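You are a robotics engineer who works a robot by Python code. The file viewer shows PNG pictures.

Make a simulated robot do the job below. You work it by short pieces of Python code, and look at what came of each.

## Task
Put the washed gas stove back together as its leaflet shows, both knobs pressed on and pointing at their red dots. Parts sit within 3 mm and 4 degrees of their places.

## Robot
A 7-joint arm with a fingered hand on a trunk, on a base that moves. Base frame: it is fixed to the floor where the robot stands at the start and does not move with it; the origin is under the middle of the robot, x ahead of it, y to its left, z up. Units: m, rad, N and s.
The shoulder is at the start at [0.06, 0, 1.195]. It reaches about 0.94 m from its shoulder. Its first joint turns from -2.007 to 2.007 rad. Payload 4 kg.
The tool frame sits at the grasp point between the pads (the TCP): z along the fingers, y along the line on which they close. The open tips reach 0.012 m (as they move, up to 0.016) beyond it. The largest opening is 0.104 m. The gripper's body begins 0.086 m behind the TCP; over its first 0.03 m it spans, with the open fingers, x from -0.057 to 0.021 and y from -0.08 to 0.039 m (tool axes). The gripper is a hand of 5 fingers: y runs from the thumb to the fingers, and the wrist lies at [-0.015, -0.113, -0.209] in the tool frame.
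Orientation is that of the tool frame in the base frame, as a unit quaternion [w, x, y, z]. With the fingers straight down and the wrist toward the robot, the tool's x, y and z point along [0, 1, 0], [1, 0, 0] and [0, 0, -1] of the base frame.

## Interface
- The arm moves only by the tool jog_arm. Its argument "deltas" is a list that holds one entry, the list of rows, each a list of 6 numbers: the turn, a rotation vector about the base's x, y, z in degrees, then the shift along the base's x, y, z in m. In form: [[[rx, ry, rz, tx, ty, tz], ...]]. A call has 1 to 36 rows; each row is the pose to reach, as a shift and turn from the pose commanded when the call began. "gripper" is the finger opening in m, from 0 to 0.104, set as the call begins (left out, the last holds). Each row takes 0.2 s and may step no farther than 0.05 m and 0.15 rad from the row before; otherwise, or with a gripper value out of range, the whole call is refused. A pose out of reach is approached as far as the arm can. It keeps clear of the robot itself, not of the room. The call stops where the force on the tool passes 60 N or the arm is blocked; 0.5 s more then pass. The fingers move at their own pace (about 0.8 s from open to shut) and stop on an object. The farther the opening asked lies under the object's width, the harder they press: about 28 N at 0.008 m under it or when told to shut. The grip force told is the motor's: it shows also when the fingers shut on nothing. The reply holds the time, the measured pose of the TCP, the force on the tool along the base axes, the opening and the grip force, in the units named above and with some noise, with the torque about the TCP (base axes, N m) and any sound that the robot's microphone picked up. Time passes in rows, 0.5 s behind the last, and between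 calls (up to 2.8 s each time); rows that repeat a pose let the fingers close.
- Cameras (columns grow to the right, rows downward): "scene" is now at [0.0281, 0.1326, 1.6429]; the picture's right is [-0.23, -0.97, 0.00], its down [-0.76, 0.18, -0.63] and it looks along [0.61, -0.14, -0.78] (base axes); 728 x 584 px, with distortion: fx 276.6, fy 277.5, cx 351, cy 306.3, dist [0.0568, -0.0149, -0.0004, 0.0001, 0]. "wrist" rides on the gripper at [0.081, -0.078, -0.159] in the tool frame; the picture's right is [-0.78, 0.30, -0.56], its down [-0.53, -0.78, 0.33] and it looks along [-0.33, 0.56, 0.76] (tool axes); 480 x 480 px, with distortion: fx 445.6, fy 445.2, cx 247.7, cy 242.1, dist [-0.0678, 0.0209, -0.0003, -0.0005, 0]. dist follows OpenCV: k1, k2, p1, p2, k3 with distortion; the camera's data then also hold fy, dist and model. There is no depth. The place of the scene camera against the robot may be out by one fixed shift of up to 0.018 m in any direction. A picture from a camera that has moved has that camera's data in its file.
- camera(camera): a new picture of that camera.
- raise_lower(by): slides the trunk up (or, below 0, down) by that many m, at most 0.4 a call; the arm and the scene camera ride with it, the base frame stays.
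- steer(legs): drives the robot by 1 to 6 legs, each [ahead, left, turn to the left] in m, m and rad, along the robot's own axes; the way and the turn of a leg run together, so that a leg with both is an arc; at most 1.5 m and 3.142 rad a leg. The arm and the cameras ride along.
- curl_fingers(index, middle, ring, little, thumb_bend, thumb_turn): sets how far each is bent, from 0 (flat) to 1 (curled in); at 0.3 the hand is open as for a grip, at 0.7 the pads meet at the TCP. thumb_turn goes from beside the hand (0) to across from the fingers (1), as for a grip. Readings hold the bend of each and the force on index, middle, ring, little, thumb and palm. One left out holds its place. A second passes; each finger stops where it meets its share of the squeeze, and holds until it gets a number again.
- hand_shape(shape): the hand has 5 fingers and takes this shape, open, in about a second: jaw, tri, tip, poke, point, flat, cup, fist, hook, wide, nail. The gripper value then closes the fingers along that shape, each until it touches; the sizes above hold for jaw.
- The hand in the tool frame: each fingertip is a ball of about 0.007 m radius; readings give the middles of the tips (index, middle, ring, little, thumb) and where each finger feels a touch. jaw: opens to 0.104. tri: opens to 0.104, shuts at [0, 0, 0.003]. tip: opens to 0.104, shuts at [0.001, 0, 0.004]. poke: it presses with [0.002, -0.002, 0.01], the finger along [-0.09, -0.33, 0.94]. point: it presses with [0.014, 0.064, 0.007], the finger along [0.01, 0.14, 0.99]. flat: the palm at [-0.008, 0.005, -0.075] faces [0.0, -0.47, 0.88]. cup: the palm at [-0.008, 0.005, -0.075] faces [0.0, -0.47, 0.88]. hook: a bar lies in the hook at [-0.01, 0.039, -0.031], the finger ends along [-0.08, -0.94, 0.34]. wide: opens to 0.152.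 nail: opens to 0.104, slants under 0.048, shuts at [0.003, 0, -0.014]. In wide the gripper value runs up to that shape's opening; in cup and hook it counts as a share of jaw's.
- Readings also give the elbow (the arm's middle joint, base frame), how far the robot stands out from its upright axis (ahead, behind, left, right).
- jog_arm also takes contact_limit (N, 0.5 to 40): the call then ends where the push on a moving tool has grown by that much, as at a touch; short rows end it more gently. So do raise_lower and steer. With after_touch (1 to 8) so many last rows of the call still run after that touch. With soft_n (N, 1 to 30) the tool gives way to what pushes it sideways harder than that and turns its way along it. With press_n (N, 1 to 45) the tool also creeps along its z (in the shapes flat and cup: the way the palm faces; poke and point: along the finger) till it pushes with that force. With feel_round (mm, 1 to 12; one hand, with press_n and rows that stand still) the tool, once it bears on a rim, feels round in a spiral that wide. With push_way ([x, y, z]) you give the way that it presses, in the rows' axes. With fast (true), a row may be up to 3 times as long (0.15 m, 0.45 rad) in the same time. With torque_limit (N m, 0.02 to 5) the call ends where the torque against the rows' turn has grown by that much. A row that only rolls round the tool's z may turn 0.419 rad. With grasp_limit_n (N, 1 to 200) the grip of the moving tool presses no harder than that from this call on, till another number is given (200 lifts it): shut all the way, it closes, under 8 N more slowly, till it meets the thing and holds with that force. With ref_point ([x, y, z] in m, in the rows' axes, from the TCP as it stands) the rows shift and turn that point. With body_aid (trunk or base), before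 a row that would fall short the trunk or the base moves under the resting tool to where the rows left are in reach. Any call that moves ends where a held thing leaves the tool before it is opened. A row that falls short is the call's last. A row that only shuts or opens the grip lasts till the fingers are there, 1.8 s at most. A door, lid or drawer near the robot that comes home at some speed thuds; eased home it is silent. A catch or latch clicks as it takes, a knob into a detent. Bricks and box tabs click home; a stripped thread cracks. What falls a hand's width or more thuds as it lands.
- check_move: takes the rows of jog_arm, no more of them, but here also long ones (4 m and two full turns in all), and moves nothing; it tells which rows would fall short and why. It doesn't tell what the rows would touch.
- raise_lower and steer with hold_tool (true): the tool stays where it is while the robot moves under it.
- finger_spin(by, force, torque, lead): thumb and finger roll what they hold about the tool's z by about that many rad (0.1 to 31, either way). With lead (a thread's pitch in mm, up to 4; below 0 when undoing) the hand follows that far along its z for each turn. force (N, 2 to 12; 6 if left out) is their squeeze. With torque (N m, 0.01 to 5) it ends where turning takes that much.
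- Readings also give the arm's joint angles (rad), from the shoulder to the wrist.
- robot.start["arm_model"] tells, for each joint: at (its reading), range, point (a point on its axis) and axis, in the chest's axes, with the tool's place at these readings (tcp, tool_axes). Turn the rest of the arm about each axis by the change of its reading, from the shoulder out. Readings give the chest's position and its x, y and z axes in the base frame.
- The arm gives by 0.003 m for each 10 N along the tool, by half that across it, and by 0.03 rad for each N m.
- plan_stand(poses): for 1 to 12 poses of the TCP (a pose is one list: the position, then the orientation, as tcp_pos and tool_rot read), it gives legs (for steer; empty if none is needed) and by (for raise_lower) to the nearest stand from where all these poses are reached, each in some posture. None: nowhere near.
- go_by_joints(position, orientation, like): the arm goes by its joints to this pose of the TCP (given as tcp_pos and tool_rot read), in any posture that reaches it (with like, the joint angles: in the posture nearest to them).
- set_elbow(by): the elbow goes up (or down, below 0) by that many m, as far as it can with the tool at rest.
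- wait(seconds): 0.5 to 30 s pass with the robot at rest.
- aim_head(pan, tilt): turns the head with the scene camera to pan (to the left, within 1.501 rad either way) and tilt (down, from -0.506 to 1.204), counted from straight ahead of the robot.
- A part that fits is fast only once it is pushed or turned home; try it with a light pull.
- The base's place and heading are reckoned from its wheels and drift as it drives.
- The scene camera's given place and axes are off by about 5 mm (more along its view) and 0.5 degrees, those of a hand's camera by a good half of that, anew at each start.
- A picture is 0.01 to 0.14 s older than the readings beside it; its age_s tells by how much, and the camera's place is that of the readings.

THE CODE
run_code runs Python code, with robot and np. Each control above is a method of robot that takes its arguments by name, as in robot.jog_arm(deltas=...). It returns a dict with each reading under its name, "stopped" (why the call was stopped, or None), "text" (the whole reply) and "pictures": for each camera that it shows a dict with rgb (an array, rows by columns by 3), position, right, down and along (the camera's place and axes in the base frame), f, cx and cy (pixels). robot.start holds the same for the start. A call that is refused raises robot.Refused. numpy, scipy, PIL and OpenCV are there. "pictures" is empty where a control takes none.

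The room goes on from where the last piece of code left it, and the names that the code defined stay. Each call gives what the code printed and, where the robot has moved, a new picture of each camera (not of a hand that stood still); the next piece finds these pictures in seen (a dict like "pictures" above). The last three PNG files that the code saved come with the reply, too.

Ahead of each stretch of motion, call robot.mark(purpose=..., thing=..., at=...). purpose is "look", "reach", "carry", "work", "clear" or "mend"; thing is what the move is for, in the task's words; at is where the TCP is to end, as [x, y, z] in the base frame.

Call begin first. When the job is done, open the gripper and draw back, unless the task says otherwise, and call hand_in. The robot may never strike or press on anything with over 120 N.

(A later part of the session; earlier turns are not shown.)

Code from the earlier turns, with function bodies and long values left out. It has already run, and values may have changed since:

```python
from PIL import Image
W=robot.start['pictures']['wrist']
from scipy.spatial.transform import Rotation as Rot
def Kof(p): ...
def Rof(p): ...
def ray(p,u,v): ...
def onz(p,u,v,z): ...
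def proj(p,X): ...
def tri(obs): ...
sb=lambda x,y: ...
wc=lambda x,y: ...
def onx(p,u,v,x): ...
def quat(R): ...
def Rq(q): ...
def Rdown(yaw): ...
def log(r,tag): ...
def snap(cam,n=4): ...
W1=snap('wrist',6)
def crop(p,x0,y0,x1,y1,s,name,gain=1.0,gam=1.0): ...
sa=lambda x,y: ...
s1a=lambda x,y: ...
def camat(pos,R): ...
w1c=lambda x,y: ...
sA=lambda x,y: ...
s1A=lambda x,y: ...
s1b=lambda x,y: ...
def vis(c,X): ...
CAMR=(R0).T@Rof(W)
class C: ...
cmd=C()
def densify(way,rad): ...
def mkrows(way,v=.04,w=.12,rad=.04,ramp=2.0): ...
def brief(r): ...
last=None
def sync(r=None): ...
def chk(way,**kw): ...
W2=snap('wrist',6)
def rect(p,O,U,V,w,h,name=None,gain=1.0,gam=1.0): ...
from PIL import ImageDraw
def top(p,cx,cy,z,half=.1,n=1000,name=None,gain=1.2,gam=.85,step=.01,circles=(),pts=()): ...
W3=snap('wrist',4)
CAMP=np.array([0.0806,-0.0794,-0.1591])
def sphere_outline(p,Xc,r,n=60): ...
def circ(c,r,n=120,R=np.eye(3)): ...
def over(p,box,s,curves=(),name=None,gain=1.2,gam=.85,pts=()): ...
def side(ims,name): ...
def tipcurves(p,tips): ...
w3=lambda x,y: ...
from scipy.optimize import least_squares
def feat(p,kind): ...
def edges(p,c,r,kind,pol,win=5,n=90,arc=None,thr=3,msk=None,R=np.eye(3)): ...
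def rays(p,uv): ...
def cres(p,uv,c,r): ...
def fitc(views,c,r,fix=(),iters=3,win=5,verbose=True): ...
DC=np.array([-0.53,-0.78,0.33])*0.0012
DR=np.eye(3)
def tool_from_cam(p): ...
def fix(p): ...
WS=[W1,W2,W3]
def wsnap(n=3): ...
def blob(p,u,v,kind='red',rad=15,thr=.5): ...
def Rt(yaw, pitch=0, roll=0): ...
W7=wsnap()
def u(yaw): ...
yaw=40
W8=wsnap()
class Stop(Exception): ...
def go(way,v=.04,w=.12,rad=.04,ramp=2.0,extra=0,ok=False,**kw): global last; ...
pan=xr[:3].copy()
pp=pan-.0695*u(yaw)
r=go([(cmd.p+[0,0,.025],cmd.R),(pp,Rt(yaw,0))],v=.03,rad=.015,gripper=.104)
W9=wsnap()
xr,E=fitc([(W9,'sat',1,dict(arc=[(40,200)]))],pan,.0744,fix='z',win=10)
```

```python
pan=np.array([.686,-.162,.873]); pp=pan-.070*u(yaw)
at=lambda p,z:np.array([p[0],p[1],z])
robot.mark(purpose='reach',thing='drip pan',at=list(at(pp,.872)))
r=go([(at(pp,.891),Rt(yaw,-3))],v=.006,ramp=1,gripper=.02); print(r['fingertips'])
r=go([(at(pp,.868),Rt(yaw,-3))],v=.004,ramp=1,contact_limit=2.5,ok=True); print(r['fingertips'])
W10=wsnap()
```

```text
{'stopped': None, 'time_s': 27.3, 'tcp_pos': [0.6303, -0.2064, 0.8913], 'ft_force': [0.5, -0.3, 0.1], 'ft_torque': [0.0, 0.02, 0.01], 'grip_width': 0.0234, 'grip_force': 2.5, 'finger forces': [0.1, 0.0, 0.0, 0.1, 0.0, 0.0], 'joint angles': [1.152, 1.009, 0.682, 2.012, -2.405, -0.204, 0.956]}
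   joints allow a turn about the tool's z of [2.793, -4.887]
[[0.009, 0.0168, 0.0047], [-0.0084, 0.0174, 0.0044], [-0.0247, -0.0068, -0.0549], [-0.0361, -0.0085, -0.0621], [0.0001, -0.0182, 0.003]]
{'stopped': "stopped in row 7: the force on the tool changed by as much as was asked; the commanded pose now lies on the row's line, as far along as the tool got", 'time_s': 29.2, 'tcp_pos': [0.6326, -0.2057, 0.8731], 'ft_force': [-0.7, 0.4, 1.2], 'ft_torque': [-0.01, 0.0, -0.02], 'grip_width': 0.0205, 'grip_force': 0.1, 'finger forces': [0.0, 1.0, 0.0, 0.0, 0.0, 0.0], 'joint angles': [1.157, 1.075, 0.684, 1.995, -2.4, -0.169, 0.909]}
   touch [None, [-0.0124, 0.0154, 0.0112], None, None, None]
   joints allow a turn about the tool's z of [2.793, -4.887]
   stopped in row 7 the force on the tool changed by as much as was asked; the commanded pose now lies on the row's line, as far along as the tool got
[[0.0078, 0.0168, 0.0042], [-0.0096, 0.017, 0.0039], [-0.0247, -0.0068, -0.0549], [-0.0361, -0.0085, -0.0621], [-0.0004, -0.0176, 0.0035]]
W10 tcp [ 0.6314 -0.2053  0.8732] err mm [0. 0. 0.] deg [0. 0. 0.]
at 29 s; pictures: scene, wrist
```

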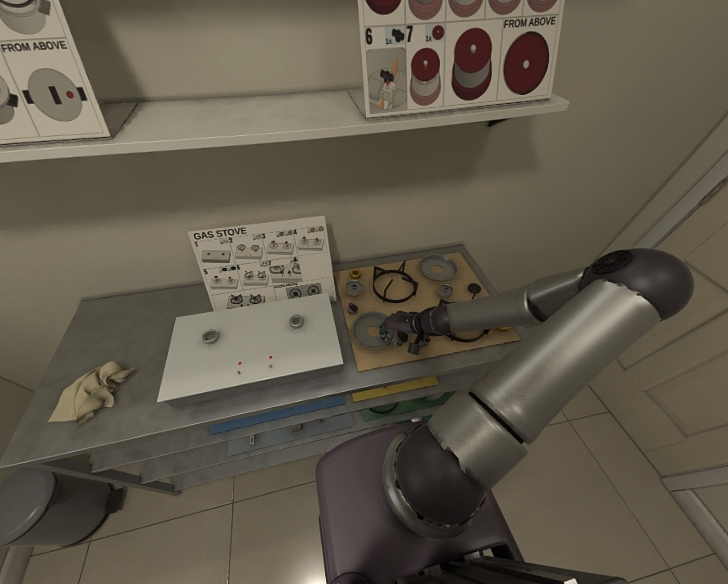

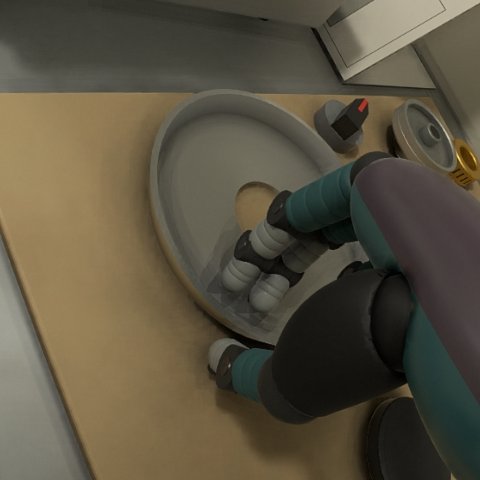

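```python
r=robot.jog_arm(deltas=[[[0]*6]],gripper=0.0,grasp_limit_n=28); brief(r); print(r['fingertips'])
W11=wsnap()
```

```text
{'stopped': None, 'time_s': 30.8, 'tcp_pos': [0.6319, -0.2067, 0.873], 'ft_force': [0.5, -1.0, 0.9], 'ft_torque': [0.13, -0.1, -0.02], 'grip_width': 0.0001, 'grip_force': 27.9, 'finger forces': [15.7, 12.3, 0.1, 0.0, 25.3, 0.0], 'joint angles': [1.161, 1.075, 0.684, 1.995, -2.4, -0.171, 0.906]}
   mean force [0.26, 0.6, 1.97]
   touch [[0.0086, -0.001, 0.0034], [-0.01, 0.0016, 0.008], None, None, [0.001, -0.0042, -0.0005]]
   joints allow a turn about the tool's z of [2.793, -4.887]
[[0.007, 0.0037, 0.0038], [-0.0085, 0.005, 0.0029], [-0.0247, -0.0064, -0.0588], [-0.0358, -0.0075, -0.0637], [0.0017, -0.0079, 0.0032]]
W11 tcp [ 0.6316 -0.2067  0.8737] err mm [ 0.2 -1.4  0.4] deg [ 0.07 -0.07  0.04]
at 31 s; pictures: scene, wrist
```

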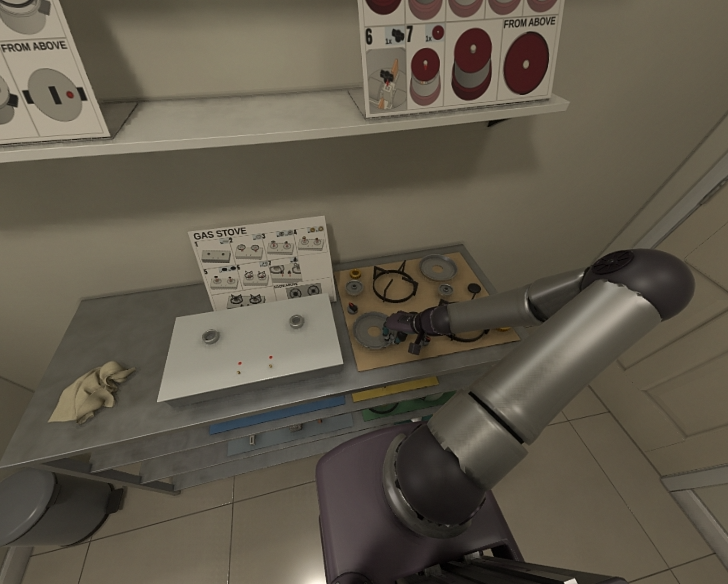

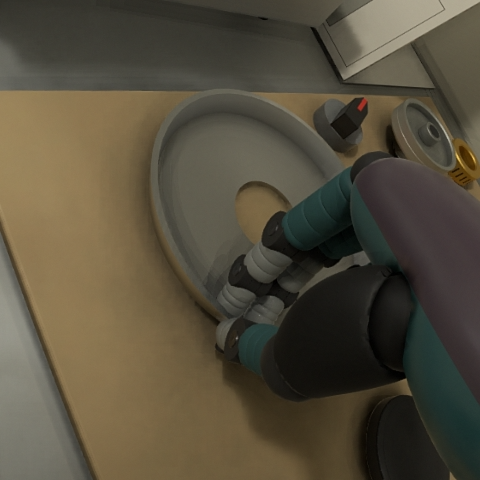

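```python
robot.mark(purpose='carry',thing='drip pan',at=list(at(pp,.94)))
r=go([(at(pp,.89),Rt(yaw,-8)),(at(pp,.94),Rt(yaw,-22))],v=.015,w=.06,rad=.01); print(r['fingertips'])
W12=wsnap()
crop(W12,0,0,480,480,2,'a.png',1.3)
```

```text
{'stopped': None, 'time_s': 33.0, 'tcp_pos': [0.6334, -0.2085, 0.9404], 'ft_force': [0.1, -0.2, -1.1], 'ft_torque': [-0.04, 0.08, 0.0], 'grip_width': 0.0001, 'grip_force': 27.9, 'finger forces': [13.4, 14.0, 0.0, 0.0, 28.1, 0.0], 'joint angles': [1.491, 1.161, 0.892, 2.042, -2.438, -0.347, 0.787]}
   touch [[0.0078, 0.0029, 0.0034], [-0.0073, 0.001, 0.0029], None, None, [0.0002, -0.0011, 0.0025]]
   joints allow a turn about the tool's z of [1.047, -4.538]
[[0.0074, 0.0071, 0.0042], [-0.0079, 0.0053, 0.0042], [-0.0251, -0.0041, -0.066], [-0.0369, -0.0061, -0.0714], [0.0017, -0.0054, 0.0018]]
W12 tcp [ 0.6334 -0.2098  0.9397] err mm [ 1.  -2.8 -0.3] deg [-0.19  0.27 -0.02]
at 33 s; pictures: scene, wrist, a.png
```

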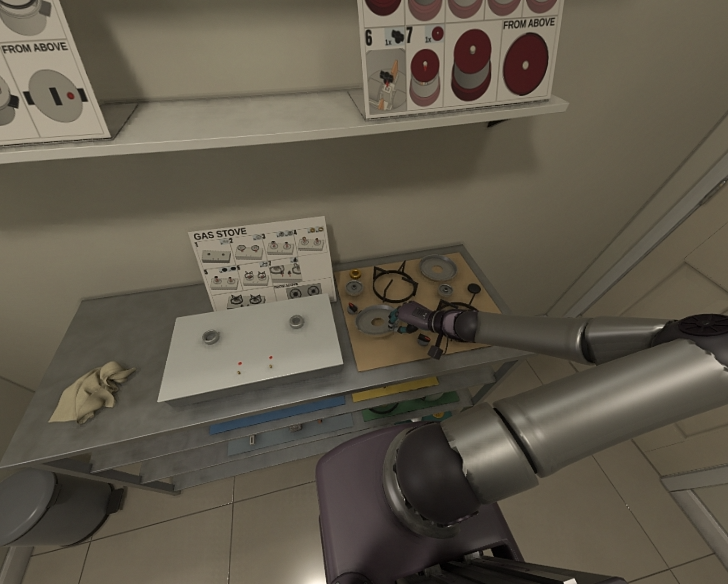

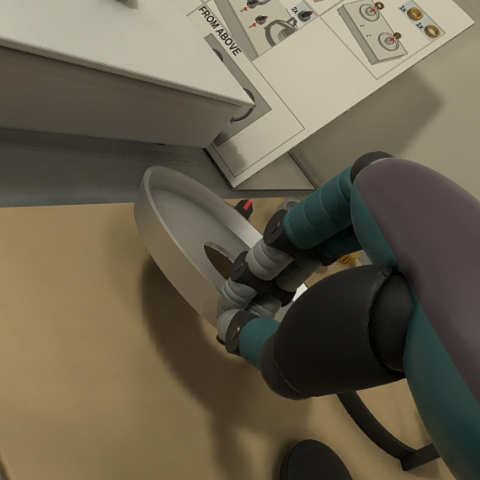

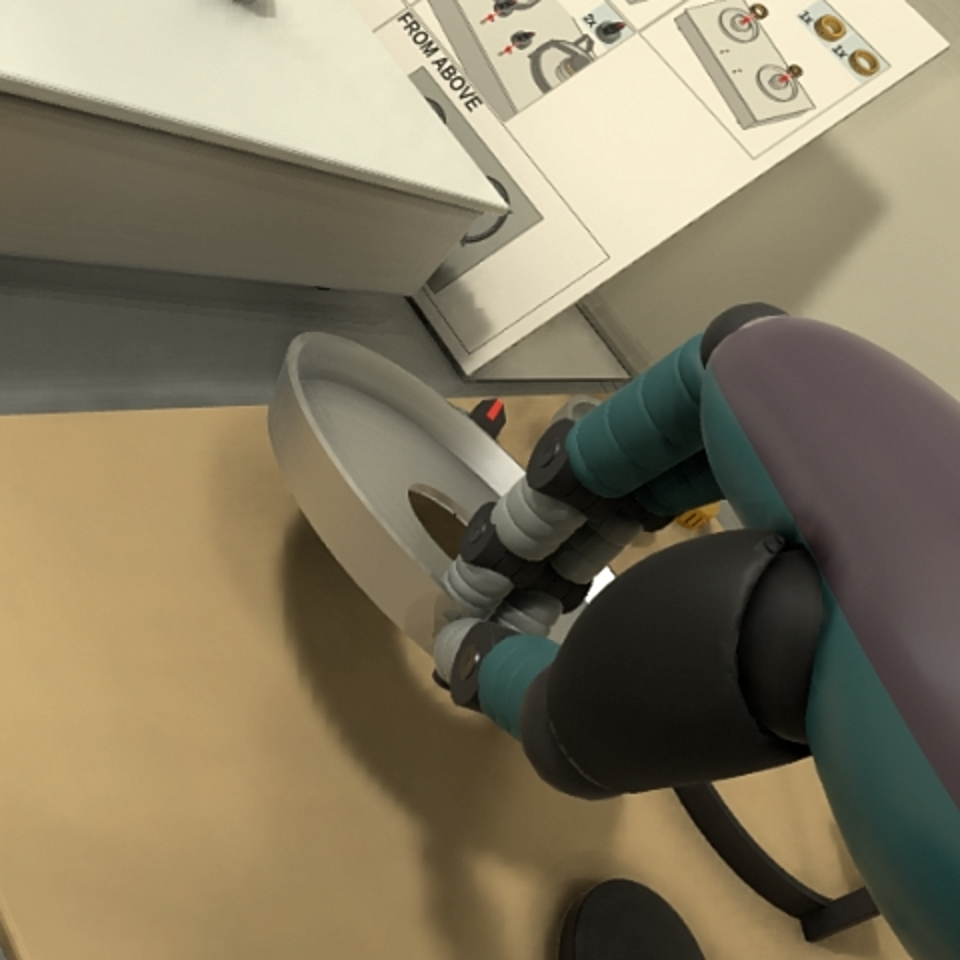

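```python
def gridcrop(p,box,s,name,gain=1.3,gam=.9,step=10,curves=()):
    I=over(p,box,s,curves,None,gain,gam); d=ImageDraw.Draw(I); x0,y0,x1,y1=box
    for x in range((x0//step+1)*step,x1,step):
        uu=(x-x0+.5)*s-.5; d.line([(uu,0),(uu,10)],fill=(0,0,255)); d.text((uu-8,12),str(x),fill=(0,0,255))
    for y in range((y0//step+1)*step,y1,step):
        vv=(y-y0+.5)*s-.5; d.line([(0,vv),(10,vv)],fill=(255,0,0)); d.text((12,vv-5),str(y),fill=(255,0,0))
    if name: I.save(name)
    return I
def unz(box,s,pts): return (np.array(pts,float)+.5)/s-.5+np.array(box[:2])
gridcrop(W12,(125,155,315,335),6,'a.png',1.4)
```

```text
at 33 s; pictures: a.png
```

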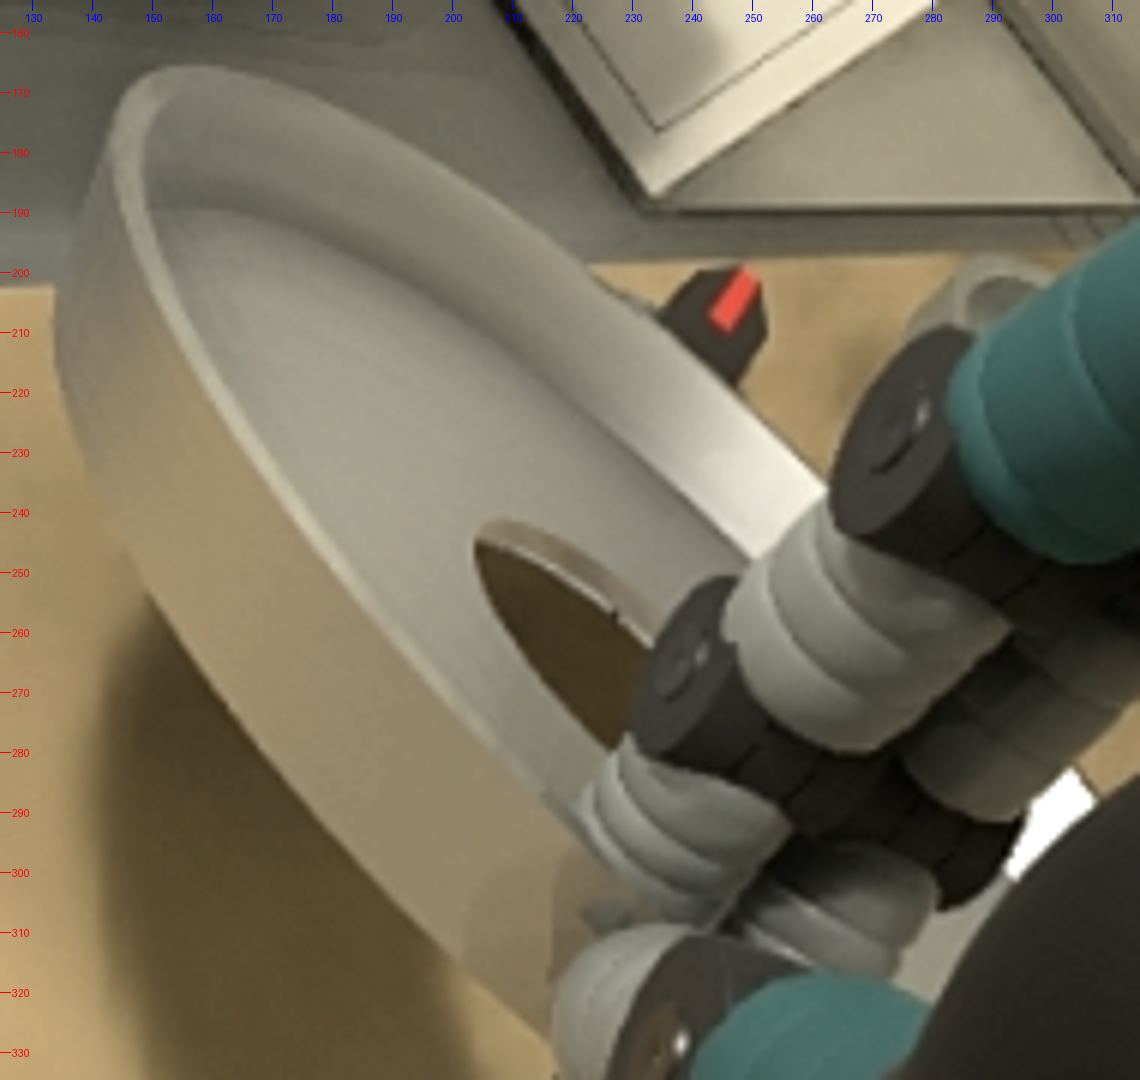

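```python
from scipy.spatial import cKDTree
def curve_d(p,c,r,R,uv):
    q=proj(p,circ(c,r,721,R)); k=cKDTree(q[:-1]).query(uv)[1]; t=q[k+1]-q[k]; t/=np.linalg.norm(t,axis=1)[:,None]
    d=uv-q[k]; return d[:,0]*t[:,1]-d[:,1]*t[:,0]
box=(125,155,315,335)
rimp=unz(box,6,[(190,65),(150,71),(122,100),(111,150),(122,215),(155,300),(205,395),(275,500),(350,598),(440,700),(260,79),(340,112),(430,163),(520,224),(740,393),(828,483),(1075,769),(1096,797)])
holep=unz(box,6,[(497,519),(478,530),(473,552),(485,590),(520,648),(570,710),(605,746),(550,532),(600,568),(650,612)])
botp=unz(box,6,[(54,340),(150,590),(230,710),(330,832),(440,948),(540,1040)])
def fitpan(p,rimp,holep,botp,x0,free_h=False):
    def f(x):
        R=Rot.from_rotvec([x[3],x[4],0]).as_matrix(); n=R[:,2]
        o=[curve_d(p,x[:3],.0744,R,rimp),curve_d(p,x[:3]-n*x[5],x[6],R,holep)]
        if len(botp): o.append(curve_d(p,x[:3]-n*x[7],x[8],R,botp))
        o.append(np.array([(x[5]-.0112)/.001,(x[6]-.0222)/.0003,(x[7]-.0135)/.001,(x[8]-.068)/.003])*.5)
        return np.concatenate(o)
    s=least_squares(f,x0,x_scale=[1e-3]*3+[.01]*2+[1e-3]*4,diff_step=None); return s
s=fitpan(W12,rimp,holep,botp,[.687,-.164,.94,0,0,.0112,.022,.0135,.068]); x=s.x
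Rp=Rot.from_rotvec([x[3],x[4],0]).as_matrix(); n=Rp[:,2]; t,R=W12['tool']
print(x,np.abs(s.fun).max(),s.fun.std()); print('normal',n,'pitch far-down deg',np.degrees(np.arcsin(n@u(yaw))),'roll',np.degrees(np.arcsin(n@u(yaw+90))))
hole_t=R.T@(x[:3]-n*x[5]-t); n_t=R.T@n; print('hole in tool',hole_t,n_t, 'rim c',R.T@(x[:3]-t))
over(W12,box,6,[proj(W12,circ(x[:3],.0744,200,Rp)),proj(W12,circ(x[:3]-n*x[5],x[6],100,Rp)),proj(W12,circ(x[:3]-n*x[7],x[8],200,Rp))],'a.png')
```

```text
[ 0.6942 -0.172   0.9207 -0.1061  0.2655  0.0117  0.0221  0.0158  0.0683] 1.1734155587373807 0.3744057571018868
normal [0.2619 0.1046 0.9594] pitch far-down deg 15.538753623982473 roll -5.060555222570499
hole in tool [-0.0091  0.0518  0.0531] [-0.0877  0.6033 -0.7927] rim c [-0.0101  0.0588  0.0438]
at 33 s; pictures: a.png
```

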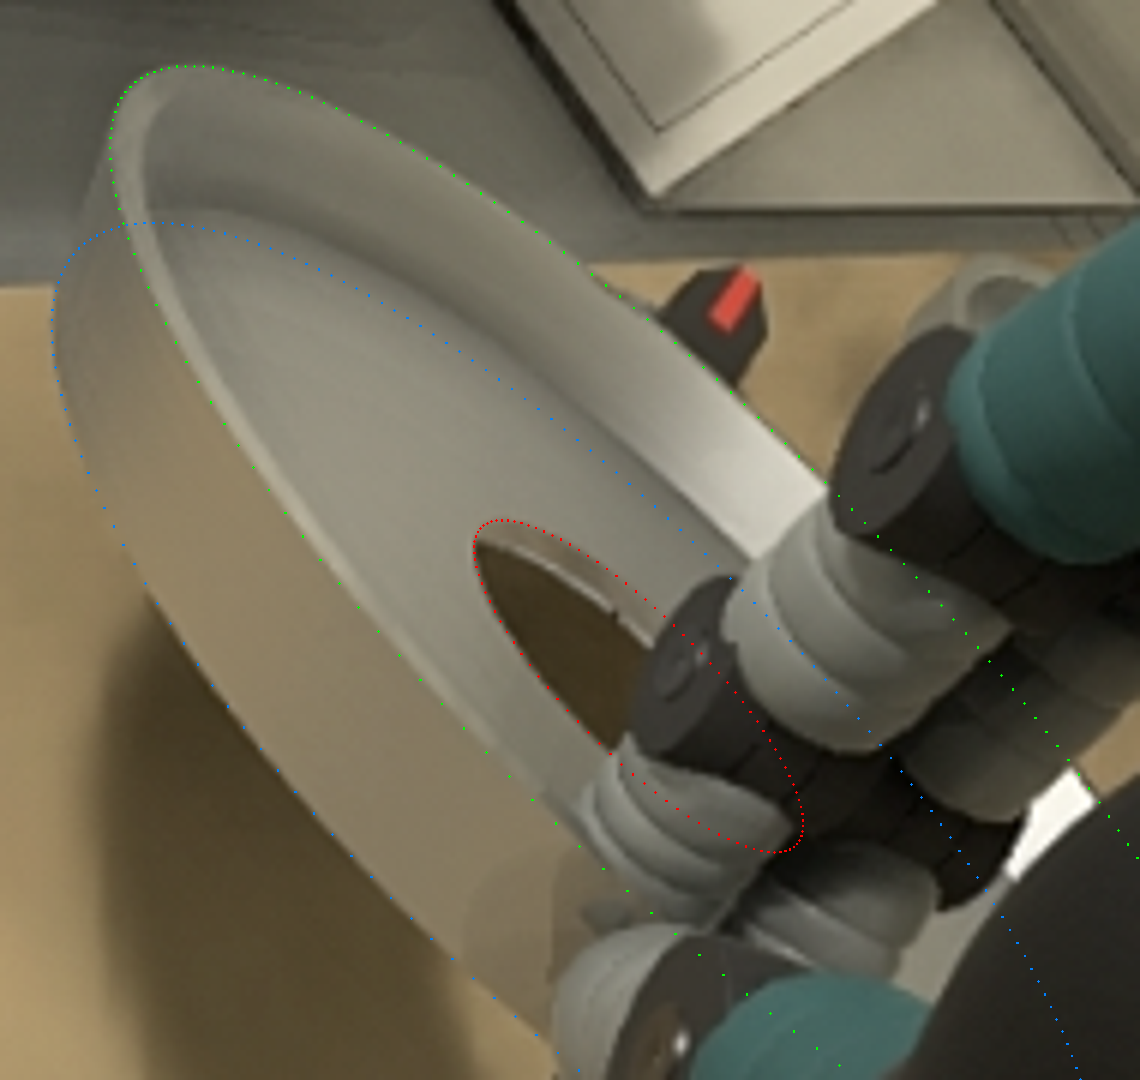

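```python
def dark(p,uv,rad):
    F=-feat(p,'g'); y,x=np.mgrid[:480,:480]; m=(x-uv[0])**2+(y-uv[1])**2<rad*rad
    hi=np.percentile(F[m],95); lo=np.percentile(F[m],30); w=np.clip((F-lo)/(hi-lo)*3-1.3,0,1)*m
    return np.array([(w*x).sum()/w.sum(),(w*y).sum()/w.sum()])
tube=np.array([.8805,-.139,.889]); redk=np.array([.803,-.110,.883]); lc=None
print(tri([w3(371,168),(W12,*unz(box,6,[(654,197)])[0]),(W9,658/2,178/2)]))
lc=tri([w3(371,168),(W12,*unz(box,6,[(654,197)])[0]),(W9,658/2,178/2)])[0]
ims=[]
for i,p in enumerate(WS):
    row=[]
    for X in (tube,redk,lc):
        q=proj(p,X)[0]
        if 15<q[0]<465 and 15<q[1]<465:
            b=(int(q[0])-15,int(q[1])-15,int(q[0])+15,int(q[1])+15); I=over(p,b,4,pts=[q]); 
        else: I=Image.new('RGB',(120,120))
        ImageDraw.Draw(I).text((2,2),'W%d'%(i+1),fill=(255,255,0)); row.append(I)
    ims.append(row)
I=Image.new('RGB',(120*len(WS),360))
for i,row in enumerate(ims):
    for j,im in enumerate(row): I.paste(im,(120*i,120*j))
I.save('a.png')
```

```text
(array([ 0.8514, -0.0653,  0.8541]), [0.0002, 0.0007, 0.0005])
at 33 s; pictures: a.png
```

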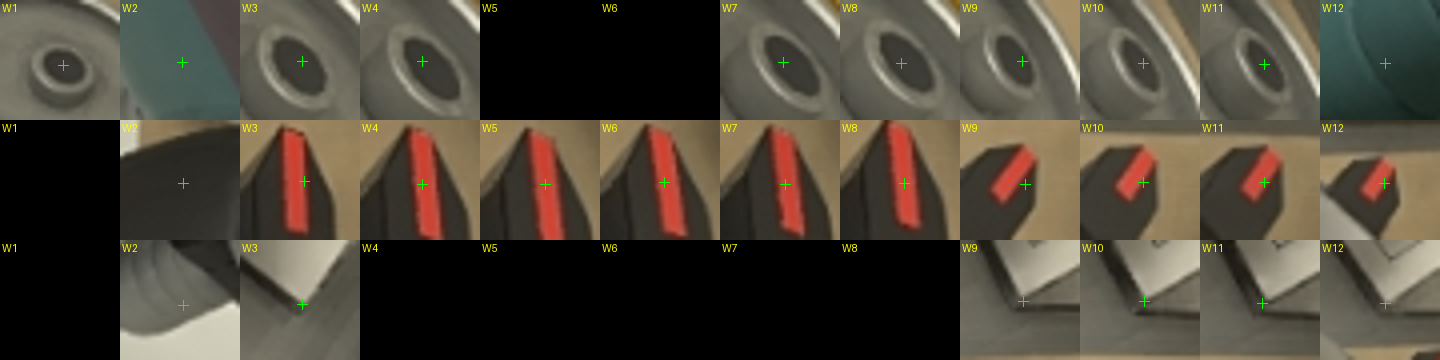

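```python
OBS=[] # (picture, name, uv)
for i in (0,2,3,6,7,8,9,10):
    p=WS[i]; q=proj(p,tube)[0]
    for _ in range(3): q=dark(p,q,5.5 if i==0 else 9)
    OBS.append((p,'tube',q))
for i in range(2,12):
    p=WS[i]; q=proj(p,redk)[0]; q=blob(p,*q,rad=20); q=blob(p,*q,rad=20); OBS.append((p,'red',np.array(q)))
OBS+=[(W3,'lc',np.array(w3(371,168)[1:])),(W12,'lc',unz(box,6,[(654,197)])[0]),(W9,'lc',np.array([328.7,88.7])),
      (W3,'pt',np.array(w3(989,234)[1:])),(W1,'pt',np.array(w1c(319,242)[1:])),(W8,'pt',np.array([877/2-.25,96/2-.25]))]
# fingertip constraints: (tool point, pixel)
DC0=DC.copy()
def tipuv(X,dc,dr):
    q=dict(W); q['position']=CAMP+dc; q['right'],q['down'],q['along']=(CAMR@dr).T; return proj(q,X)[0]
TIPS=[(np.array(f),tipuv(f,DC0,np.eye(3))) for f in ([.0064,.0588,.003],[.006,.0827,-.014],[-.011,.0599,.0037])]
def ba(verbose=True):
    names=sorted({o[1] for o in OBS}); pics=list({id(o[0]):o[0] for o in OBS}.values()); pid={id(p):i for i,p in enumerate(pics)}
    X0=[tri([(o[0],*o[2]) for o in OBS if o[1]==n])[0] for n in names]
    def f(x):
        dc=x[:3]; dr=Rot.from_rotvec(x[3:6]).as_matrix(); X=x[6:6+3*len(names)].reshape(-1,3); D=x[6+3*len(names):].reshape(-1,6); out=[]
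        cams=[]
        for p,d in zip(pics,D):
            t,R=p['tool']; R=Rot.from_rotvec(d[3:]).as_matrix()@R; q=dict(W); q['position']=t+d[:3]+R@(CAMP+dc); q['right'],q['down'],q['along']=(R@CAMR@dr).T; cams.append(q)
        for p,n,uv in OBS: out.append((proj(cams[pid[id(p)]],X[names.index(n)])[0]-uv)/.5)
        for T,uv in TIPS: out.append((tipuv(T,dc,dr)-uv)/1.5)
        out+=[dc/.002,x[3:6]/.004,D[:,:3].ravel()/.0006,D[:,3:].ravel()/.0012]
        return np.concatenate(out)
    x0=np.r_[DC,Rot.from_matrix(DR).as_rotvec(),np.ravel(X0),np.zeros(6*len(pics))]
    s=least_squares(f,x0,x_scale=1e-3,loss='soft_l1'); cov=np.linalg.pinv(s.jac.T@s.jac); sd=np.sqrt(np.diag(cov))
    X=s.x[6:6+3*len(names)].reshape(-1,3)
    if verbose:
        print('dc',s.x[:3]*1e3,sd[:3]*1e3,'dr',np.degrees(s.x[3:6]),np.degrees(sd[3:6]),'cost',s.cost,len(OBS))
        for i,n in enumerate(names): print(n,X[i],(sd[6+3*i:9+3*i]*1e3).round(1))
    return s.x[:3],Rot.from_rotvec(s.x[3:6]).as_matrix(),dict(zip(names,X)),s
dc,dr,PT,s=ba()
print((s.x[6+12:].reshape(-1,6)*1e3).round(1))
```

```text
dc [ 0.0104 -1.9433 -0.1619] [0.9309 1.1799 0.9257] dr [-0.019   0.1108 -0.0402] [0.1833 0.1511 0.1723] cost 9.254098370747267 24
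lc [ 0.8506 -0.0661  0.8552] [1.8 0.9 1.5]
pt [ 0.9265 -0.2286  0.9273] [1.6 1.2 1.4]
red [ 0.8005 -0.1093  0.8848] [1.1 0.7 1. ]
tube [ 0.8781 -0.1396  0.8904] [1.5 0.8 1. ]
[[-0.2  0.1 -0.1  0.   0.3  0.3]
 [ 0.2 -0.9  0.2 -0.  -0.3 -0.4]
 [-0.1  0.6 -0.2 -0.1  0.   0.3]
 [-0.2  0.1 -0.4 -0.1  0.2  0.1]
 [-0.6 -0.5 -0.5 -0.1  0.1 -0.3]
 [ 0.4 -1.   0.4  0.2 -0.2 -0.6]
 [ 0.2 -0.2  0.2  0.1 -0.1 -0.2]
 [-0.   0.  -0.1 -0.   0.1  0.1]
 [ 0.2  0.6  0.2  0.  -0.1  0.2]
 [-0.1  0.4 -0.2 -0.1  0.1  0.2]
 [ 0.1  0.2  0.4  0.1 -0.1  0.2]]
at 33 s; pictures: none, as the robot has not moved
```

```python
DC,DR=dc,dr
for p in WS+[W]: fix(p)
side([gridcrop(W2,(310,400,370,470),8,None,1,1),gridcrop(W3,(0,0,110,95),6,None,1,1,step=20)],'a.png')
gridcrop(W12,(0,0,280,130),5,'b.png',1,1,step=20)
side([gridcrop(W2,(5,120,85,200),8,None,1.2,1),gridcrop(W2,(240,235,320,315),8,None,1.4,1)],'c.png')
```

```text
at 33 s; pictures: a.png, b.png, c.png
```

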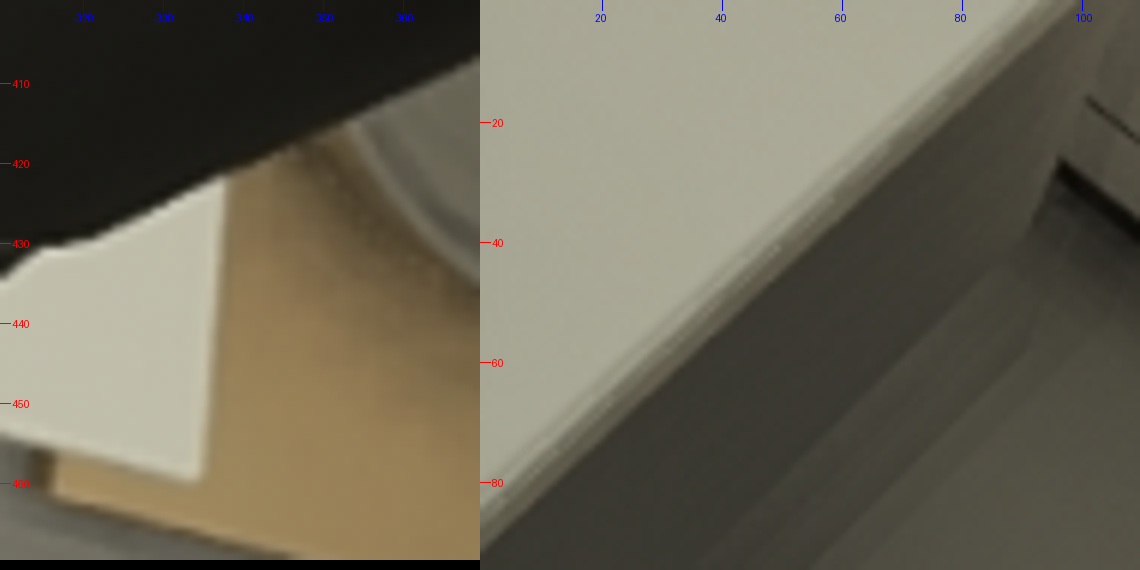

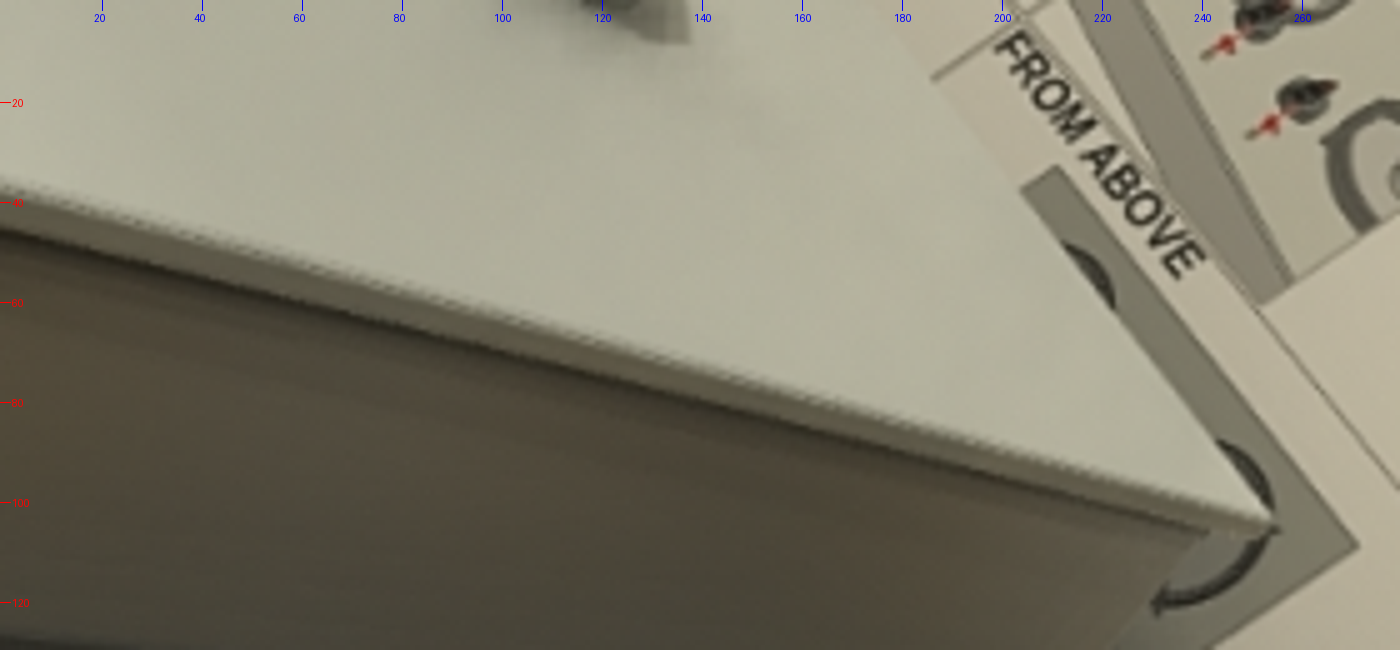

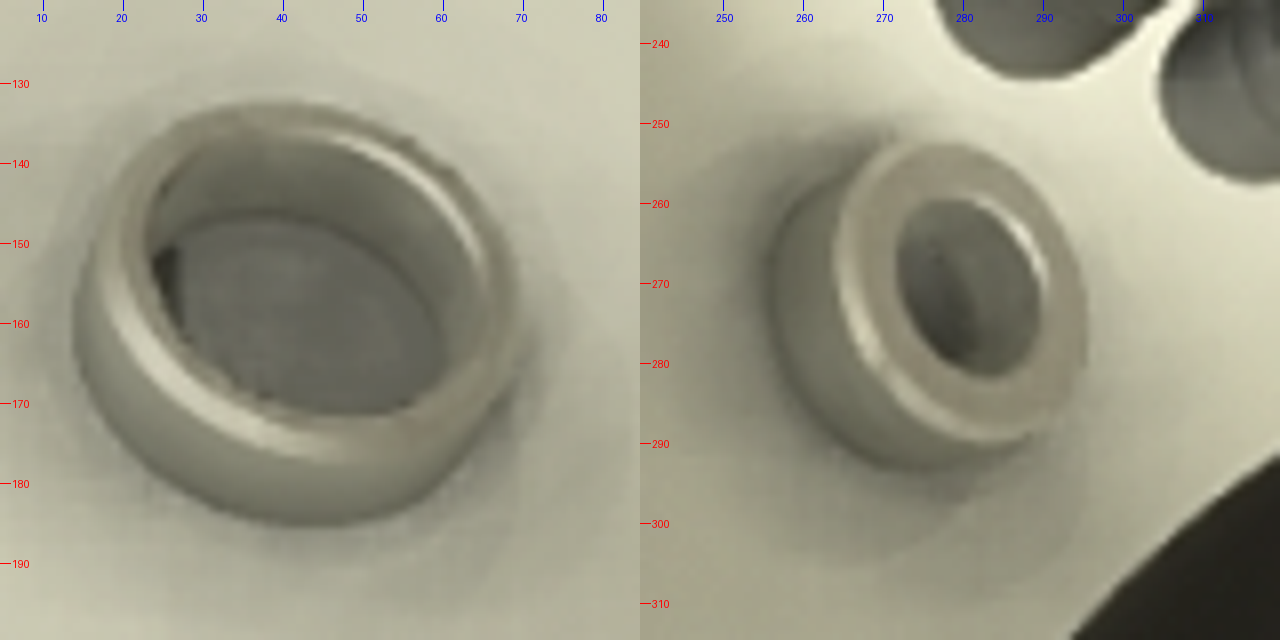

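```python
e2=unz((310,400),8,[(227,180),(203,480)]); e12=unz((0,0),5,[(0,193),(700,374),(1270,515)])
for z in (.930,.933,.936,.939):
    print(z,[onz(W2,*q,z)[:2] for q in e2],[onz(W12,*q,z)[:2] for q in e12])
def fitsock(views,x0,zs):
    # views: (p, base-circle pts, top outer pts, bore pts)
    def f(x):
        o=[]
        for p,b,t_,i_ in views:
            if len(b): o.append(curve_d(p,[x[0],x[1],zs],x[2],np.eye(3),b))
            if len(t_): o.append(curve_d(p,[x[0],x[1],x[3]-.0005],x[2]-.0003,np.eye(3),t_))
            if len(i_): o.append(curve_d(p,[x[0],x[1],x[3]-.0005],x[4],np.eye(3),i_))
        return np.concatenate(o)
    s=least_squares(f,x0,x_scale=1e-3); return s.x,s.fun.std()
bL=(5,120); bR=(240,235)
vL=(W2,unz(bL,8,[(73,330),(88,400),(130,460),(200,505),(300,527),(400,512),(460,470)]),unz(bL,8,[(130,175),(190,122),(280,101),(370,118),(450,167),(505,240),(521,300)]),unz(bL,8,[(146,240),(165,300),(220,375),(340,417),(440,395),(485,320),(455,215),(380,155),(280,130),(190,155)]))
sh=np.array([640,0])
vR=(W2,unz(bR,8,np.array([(767,290),(780,370),(830,440),(910,471),(990,458),(790,215)])-sh),unz(bR,8,np.array([(900,148),(950,142),(1010,165),(1060,225),(1085,300),(1082,365)])-sh),unz(bR,8,np.array([(897,255),(910,315),(950,365),(995,380),(1035,350),(1045,290),(1015,228),(960,195),(915,210)])-sh))
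for zs in (.933,.936):
    print(fitsock([vL],[.73,.33,.021,.951,.017],zs),fitsock([vR],[.729,.078,.021,.951,.012],zs))
```

```text
0.93 [array([ 0.5961, -0.0391]), array([ 0.5583, -0.0386])] [array([ 0.6031, -0.0258]), array([ 0.698 , -0.0272]), array([ 0.8429, -0.0254])]
0.933 [array([ 0.5955, -0.0362]), array([ 0.5579, -0.0357])] [array([ 0.6001, -0.0307]), array([ 0.6929, -0.0321]), array([ 0.8344, -0.0303])]
0.936 [array([ 0.5948, -0.0333]), array([ 0.5575, -0.0328])] [array([ 0.5972, -0.0356]), array([ 0.6877, -0.037 ]), array([ 0.8258, -0.0352])]
0.939 [array([ 0.5941, -0.0304]), array([ 0.5572, -0.0299])] [array([ 0.5943, -0.0405]), array([ 0.6826, -0.0418]), array([ 0.8173, -0.0401])]
(array([0.7286, 0.3304, 0.0207, 0.9527, 0.0167]), np.float64(0.34708180929535676)) (array([0.7261, 0.077 , 0.0212, 0.9504, 0.0126]), np.float64(0.4821968129669031))
(array([0.7269, 0.3303, 0.0205, 0.9555, 0.0166]), np.float64(0.34674066225780104)) (array([0.7243, 0.079 , 0.021 , 0.9532, 0.0125]), np.float64(0.48182165254547904))
at 33 s; pictures: none, as the robot has not moved
```

```python
ZS=.935; SL=np.array([.7275,.3303,.954]); SR=np.array([.725,.078,.954])
s=fitpan(W12,rimp,holep,botp,[.694,-.172,.92,-.1,.26,.0112,.022,.0155,.068]); x=s.x
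Rp=Rot.from_rotvec([x[3],x[4],0]).as_matrix(); n=Rp[:,2]; t,R=W12['tool']
pan_b=R.T@(x[:3]-n*.0155-t); pan_n=R.T@n; print(pan_b,pan_n)
def level(R,n_t,to=np.array([0,0,1.])):
    n=R@n_t; a=np.cross(n,to); return Rot.from_rotvec(a/np.linalg.norm(a)*np.arcsin(np.linalg.norm(a))).as_matrix()@R
def pose_for(R,pt_t,X): return np.array(X)-R@pt_t
def tilt_n(yaw,deg): return np.sin(np.radians(deg))*u(yaw)+np.array([0,0,np.cos(np.radians(deg))])
Rl=level(Rt(40,-35),pan_n,tilt_n(40,2)); print(Rl)
def camat(pos,R):
    q=dict(W); q['tool']=(np.array(pos),R); return fix(q)
def basis(n):
    a=np.cross([0,1,0],n); a/=np.linalg.norm(a); return np.c_[a,np.cross(n,a),n]
ims=[]
for dz in (.035,.02,.006):
    pos=pose_for(Rl,pan_b,SL+[0,0,dz]); c=camat(pos,Rl); c['rgb']=W12['rgb']; print(pos,c['position'])
    ims.append(over(c,(100,140,340,380),2,[proj(c,circ(SL,.0207)),proj(c,circ(at(SL,ZS),.0207)),proj(c,circ(pos+Rl@pan_b,.022,60,basis(Rl@pan_n)))]))
side(ims,'a.png')
hov=pose_for(Rl,pan_b,SL+[0,0,.035])
way=[([.635,-.16,1.03],Rt(40,-30)),([.66,.1,1.04],Rl),(hov,Rl)]
chk(way,rad=.06)
```

```text
[-0.0086  0.0486  0.0553] [-0.0863  0.6028 -0.7932]
[[-0.6426  0.5922  0.4863]
 [ 0.7614  0.5649  0.3182]
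 [-0.0862  0.5747 -0.8138]]
[0.6663 0.2918 1.0054] [0.4889 0.2566 1.0813]
[0.6663 0.2918 0.9904] [0.4889 0.2566 1.0663]
[0.6663 0.2918 0.9764] [0.4889 0.2566 1.0523]
16 every row is in reach
fingertips at the last pose, as now bent (base frame): [[0.668, 0.302, 1.006], [0.677, 0.289, 1.006], [0.649, 0.249, 1.059], [0.653, 0.237, 1.063], [0.664, 0.29, 1.001]]
at 33 s; pictures: scene, wrist, a.png
```

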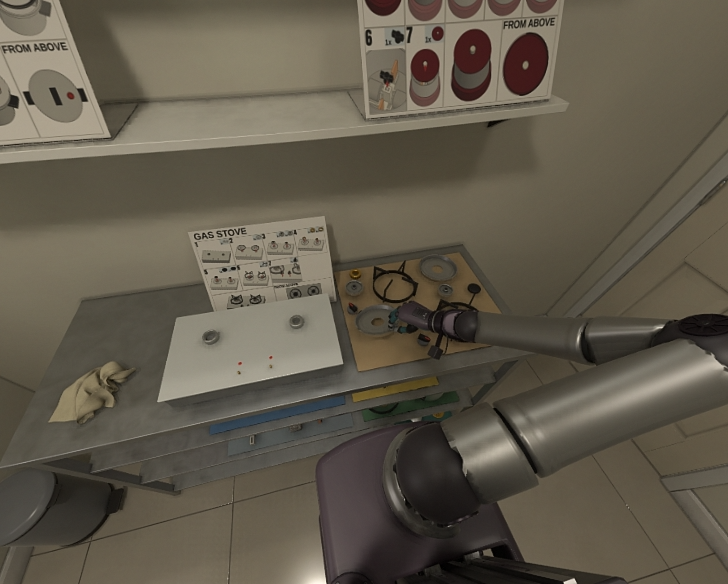

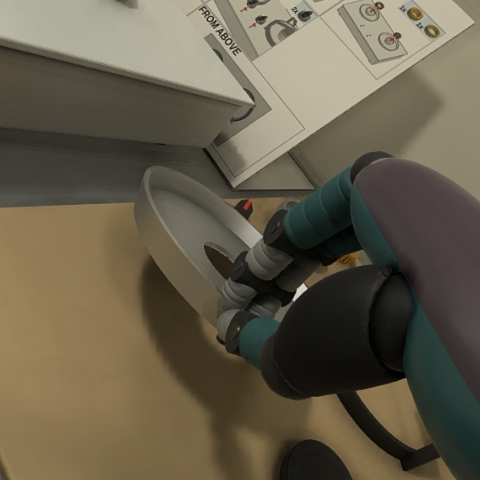

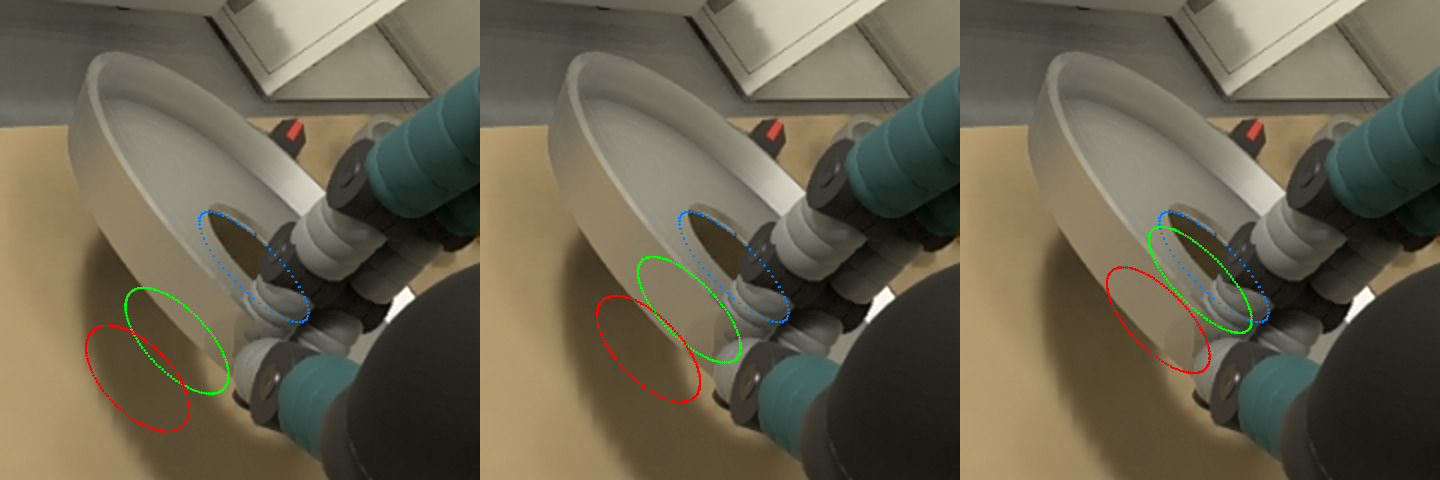

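```python
hov=pose_for(Rl,pan_b,SL+[0,0,.045])
robot.mark(purpose='carry',thing='drip pan',at=list(hov))
r=go([([.638,-.18,1.03],Rt(40,-30)),([.66,.1,1.045],Rl),(hov,Rl)],rad=.06,v=.035,ramp=3); print(r['elbow'])
W13=wsnap(); t,R=W13['tool']
over(W13,(100,140,340,380),5,[proj(W13,circ(SL,.0207)),proj(W13,circ(at(SL,ZS),.0207)),proj(W13,circ(t+R@pan_b,.022,60,basis(R@pan_n))),proj(W13,circ(t+R@(pan_b+.0155*pan_n),.0744,200,basis(R@pan_n)))],'a.png')
```

```text
{'stopped': None, 'time_s': 39.0, 'tcp_pos': [0.6674, 0.291, 1.018], 'ft_force': [0.2, 0.7, -0.8], 'ft_torque': [-0.04, 0.02, 0.01], 'grip_width': 0.0001, 'grip_force': 28.2, 'finger forces': [14.8, 15.3, 0.0, 0.0, 28.5, 0.0], 'joint angles': [-0.07, 0.988, 0.822, 2.011, 0.169, -0.962, -0.831]}
   touch [[0.0095, 0.0012, 0.002], [-0.0096, 0.0017, 0.0037], None, None, [-0.0004, -0.0024, 0.0027]]
   joints allow a turn about the tool's z of [4.887, -4.189]
[0.5291, -0.0812, 1.3873]
W13 tcp [0.6655 0.2919 1.019 ] err mm [-0.9  0.1  3.6] deg [-0.03  0.4   0.12]
at 39 s; pictures: scene, wrist, a.png
```

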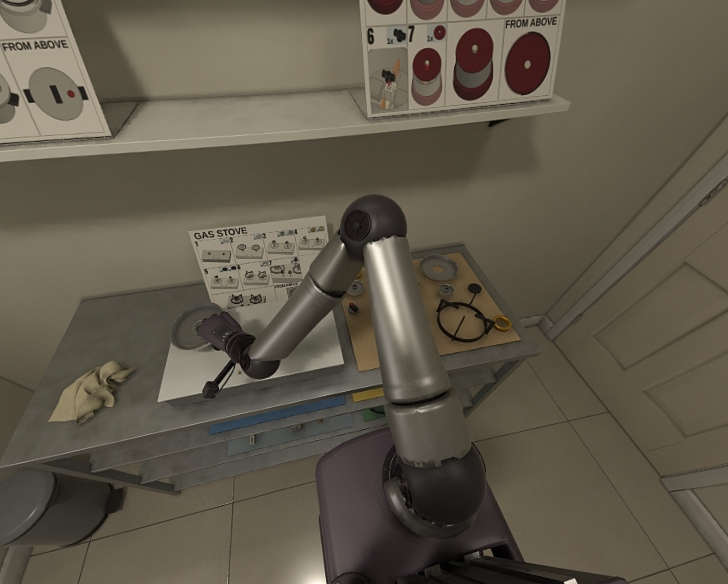

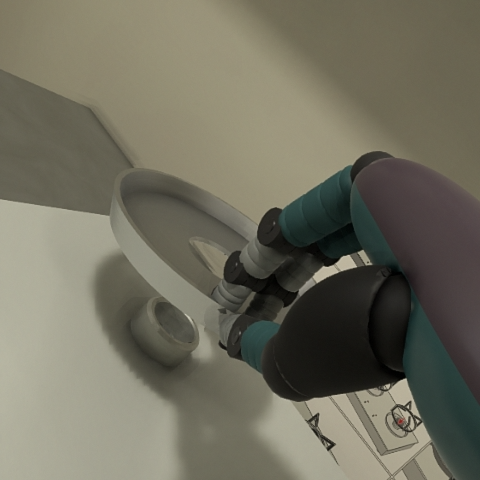

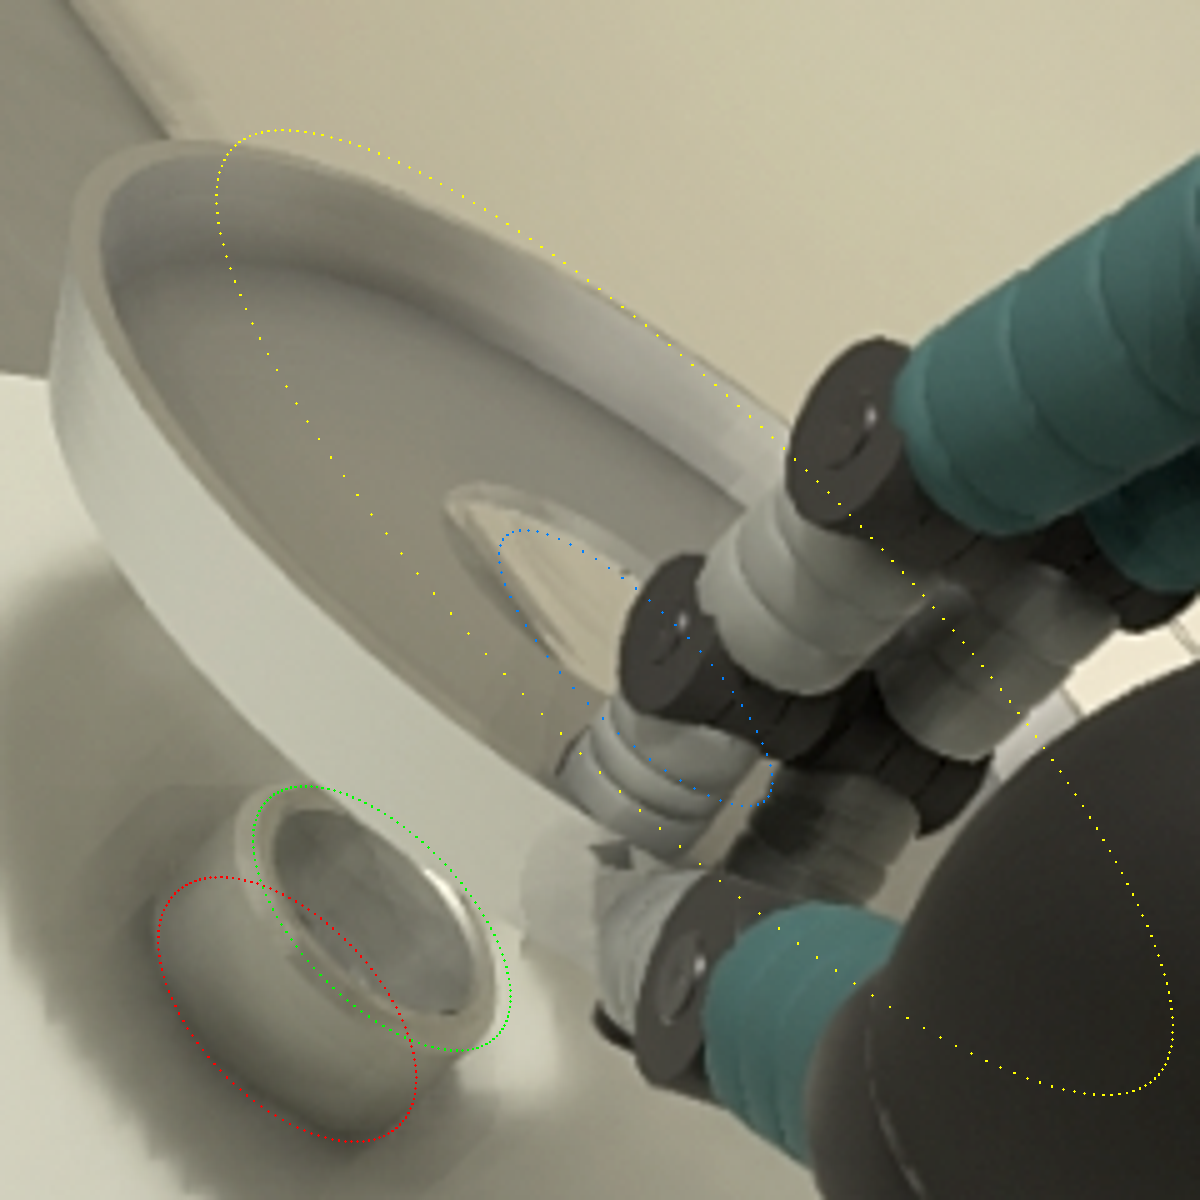

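```python
W14=wsnap(4); box=(100,155,330,380)
gridcrop(W14,box,5,'a.png',1.25,1.0)
```

```text
W14 tcp [0.6655 0.2919 1.019 ] err mm [-0.9  0.1  3.6] deg [-0.03  0.4   0.12]
at 39 s; pictures: a.png
```

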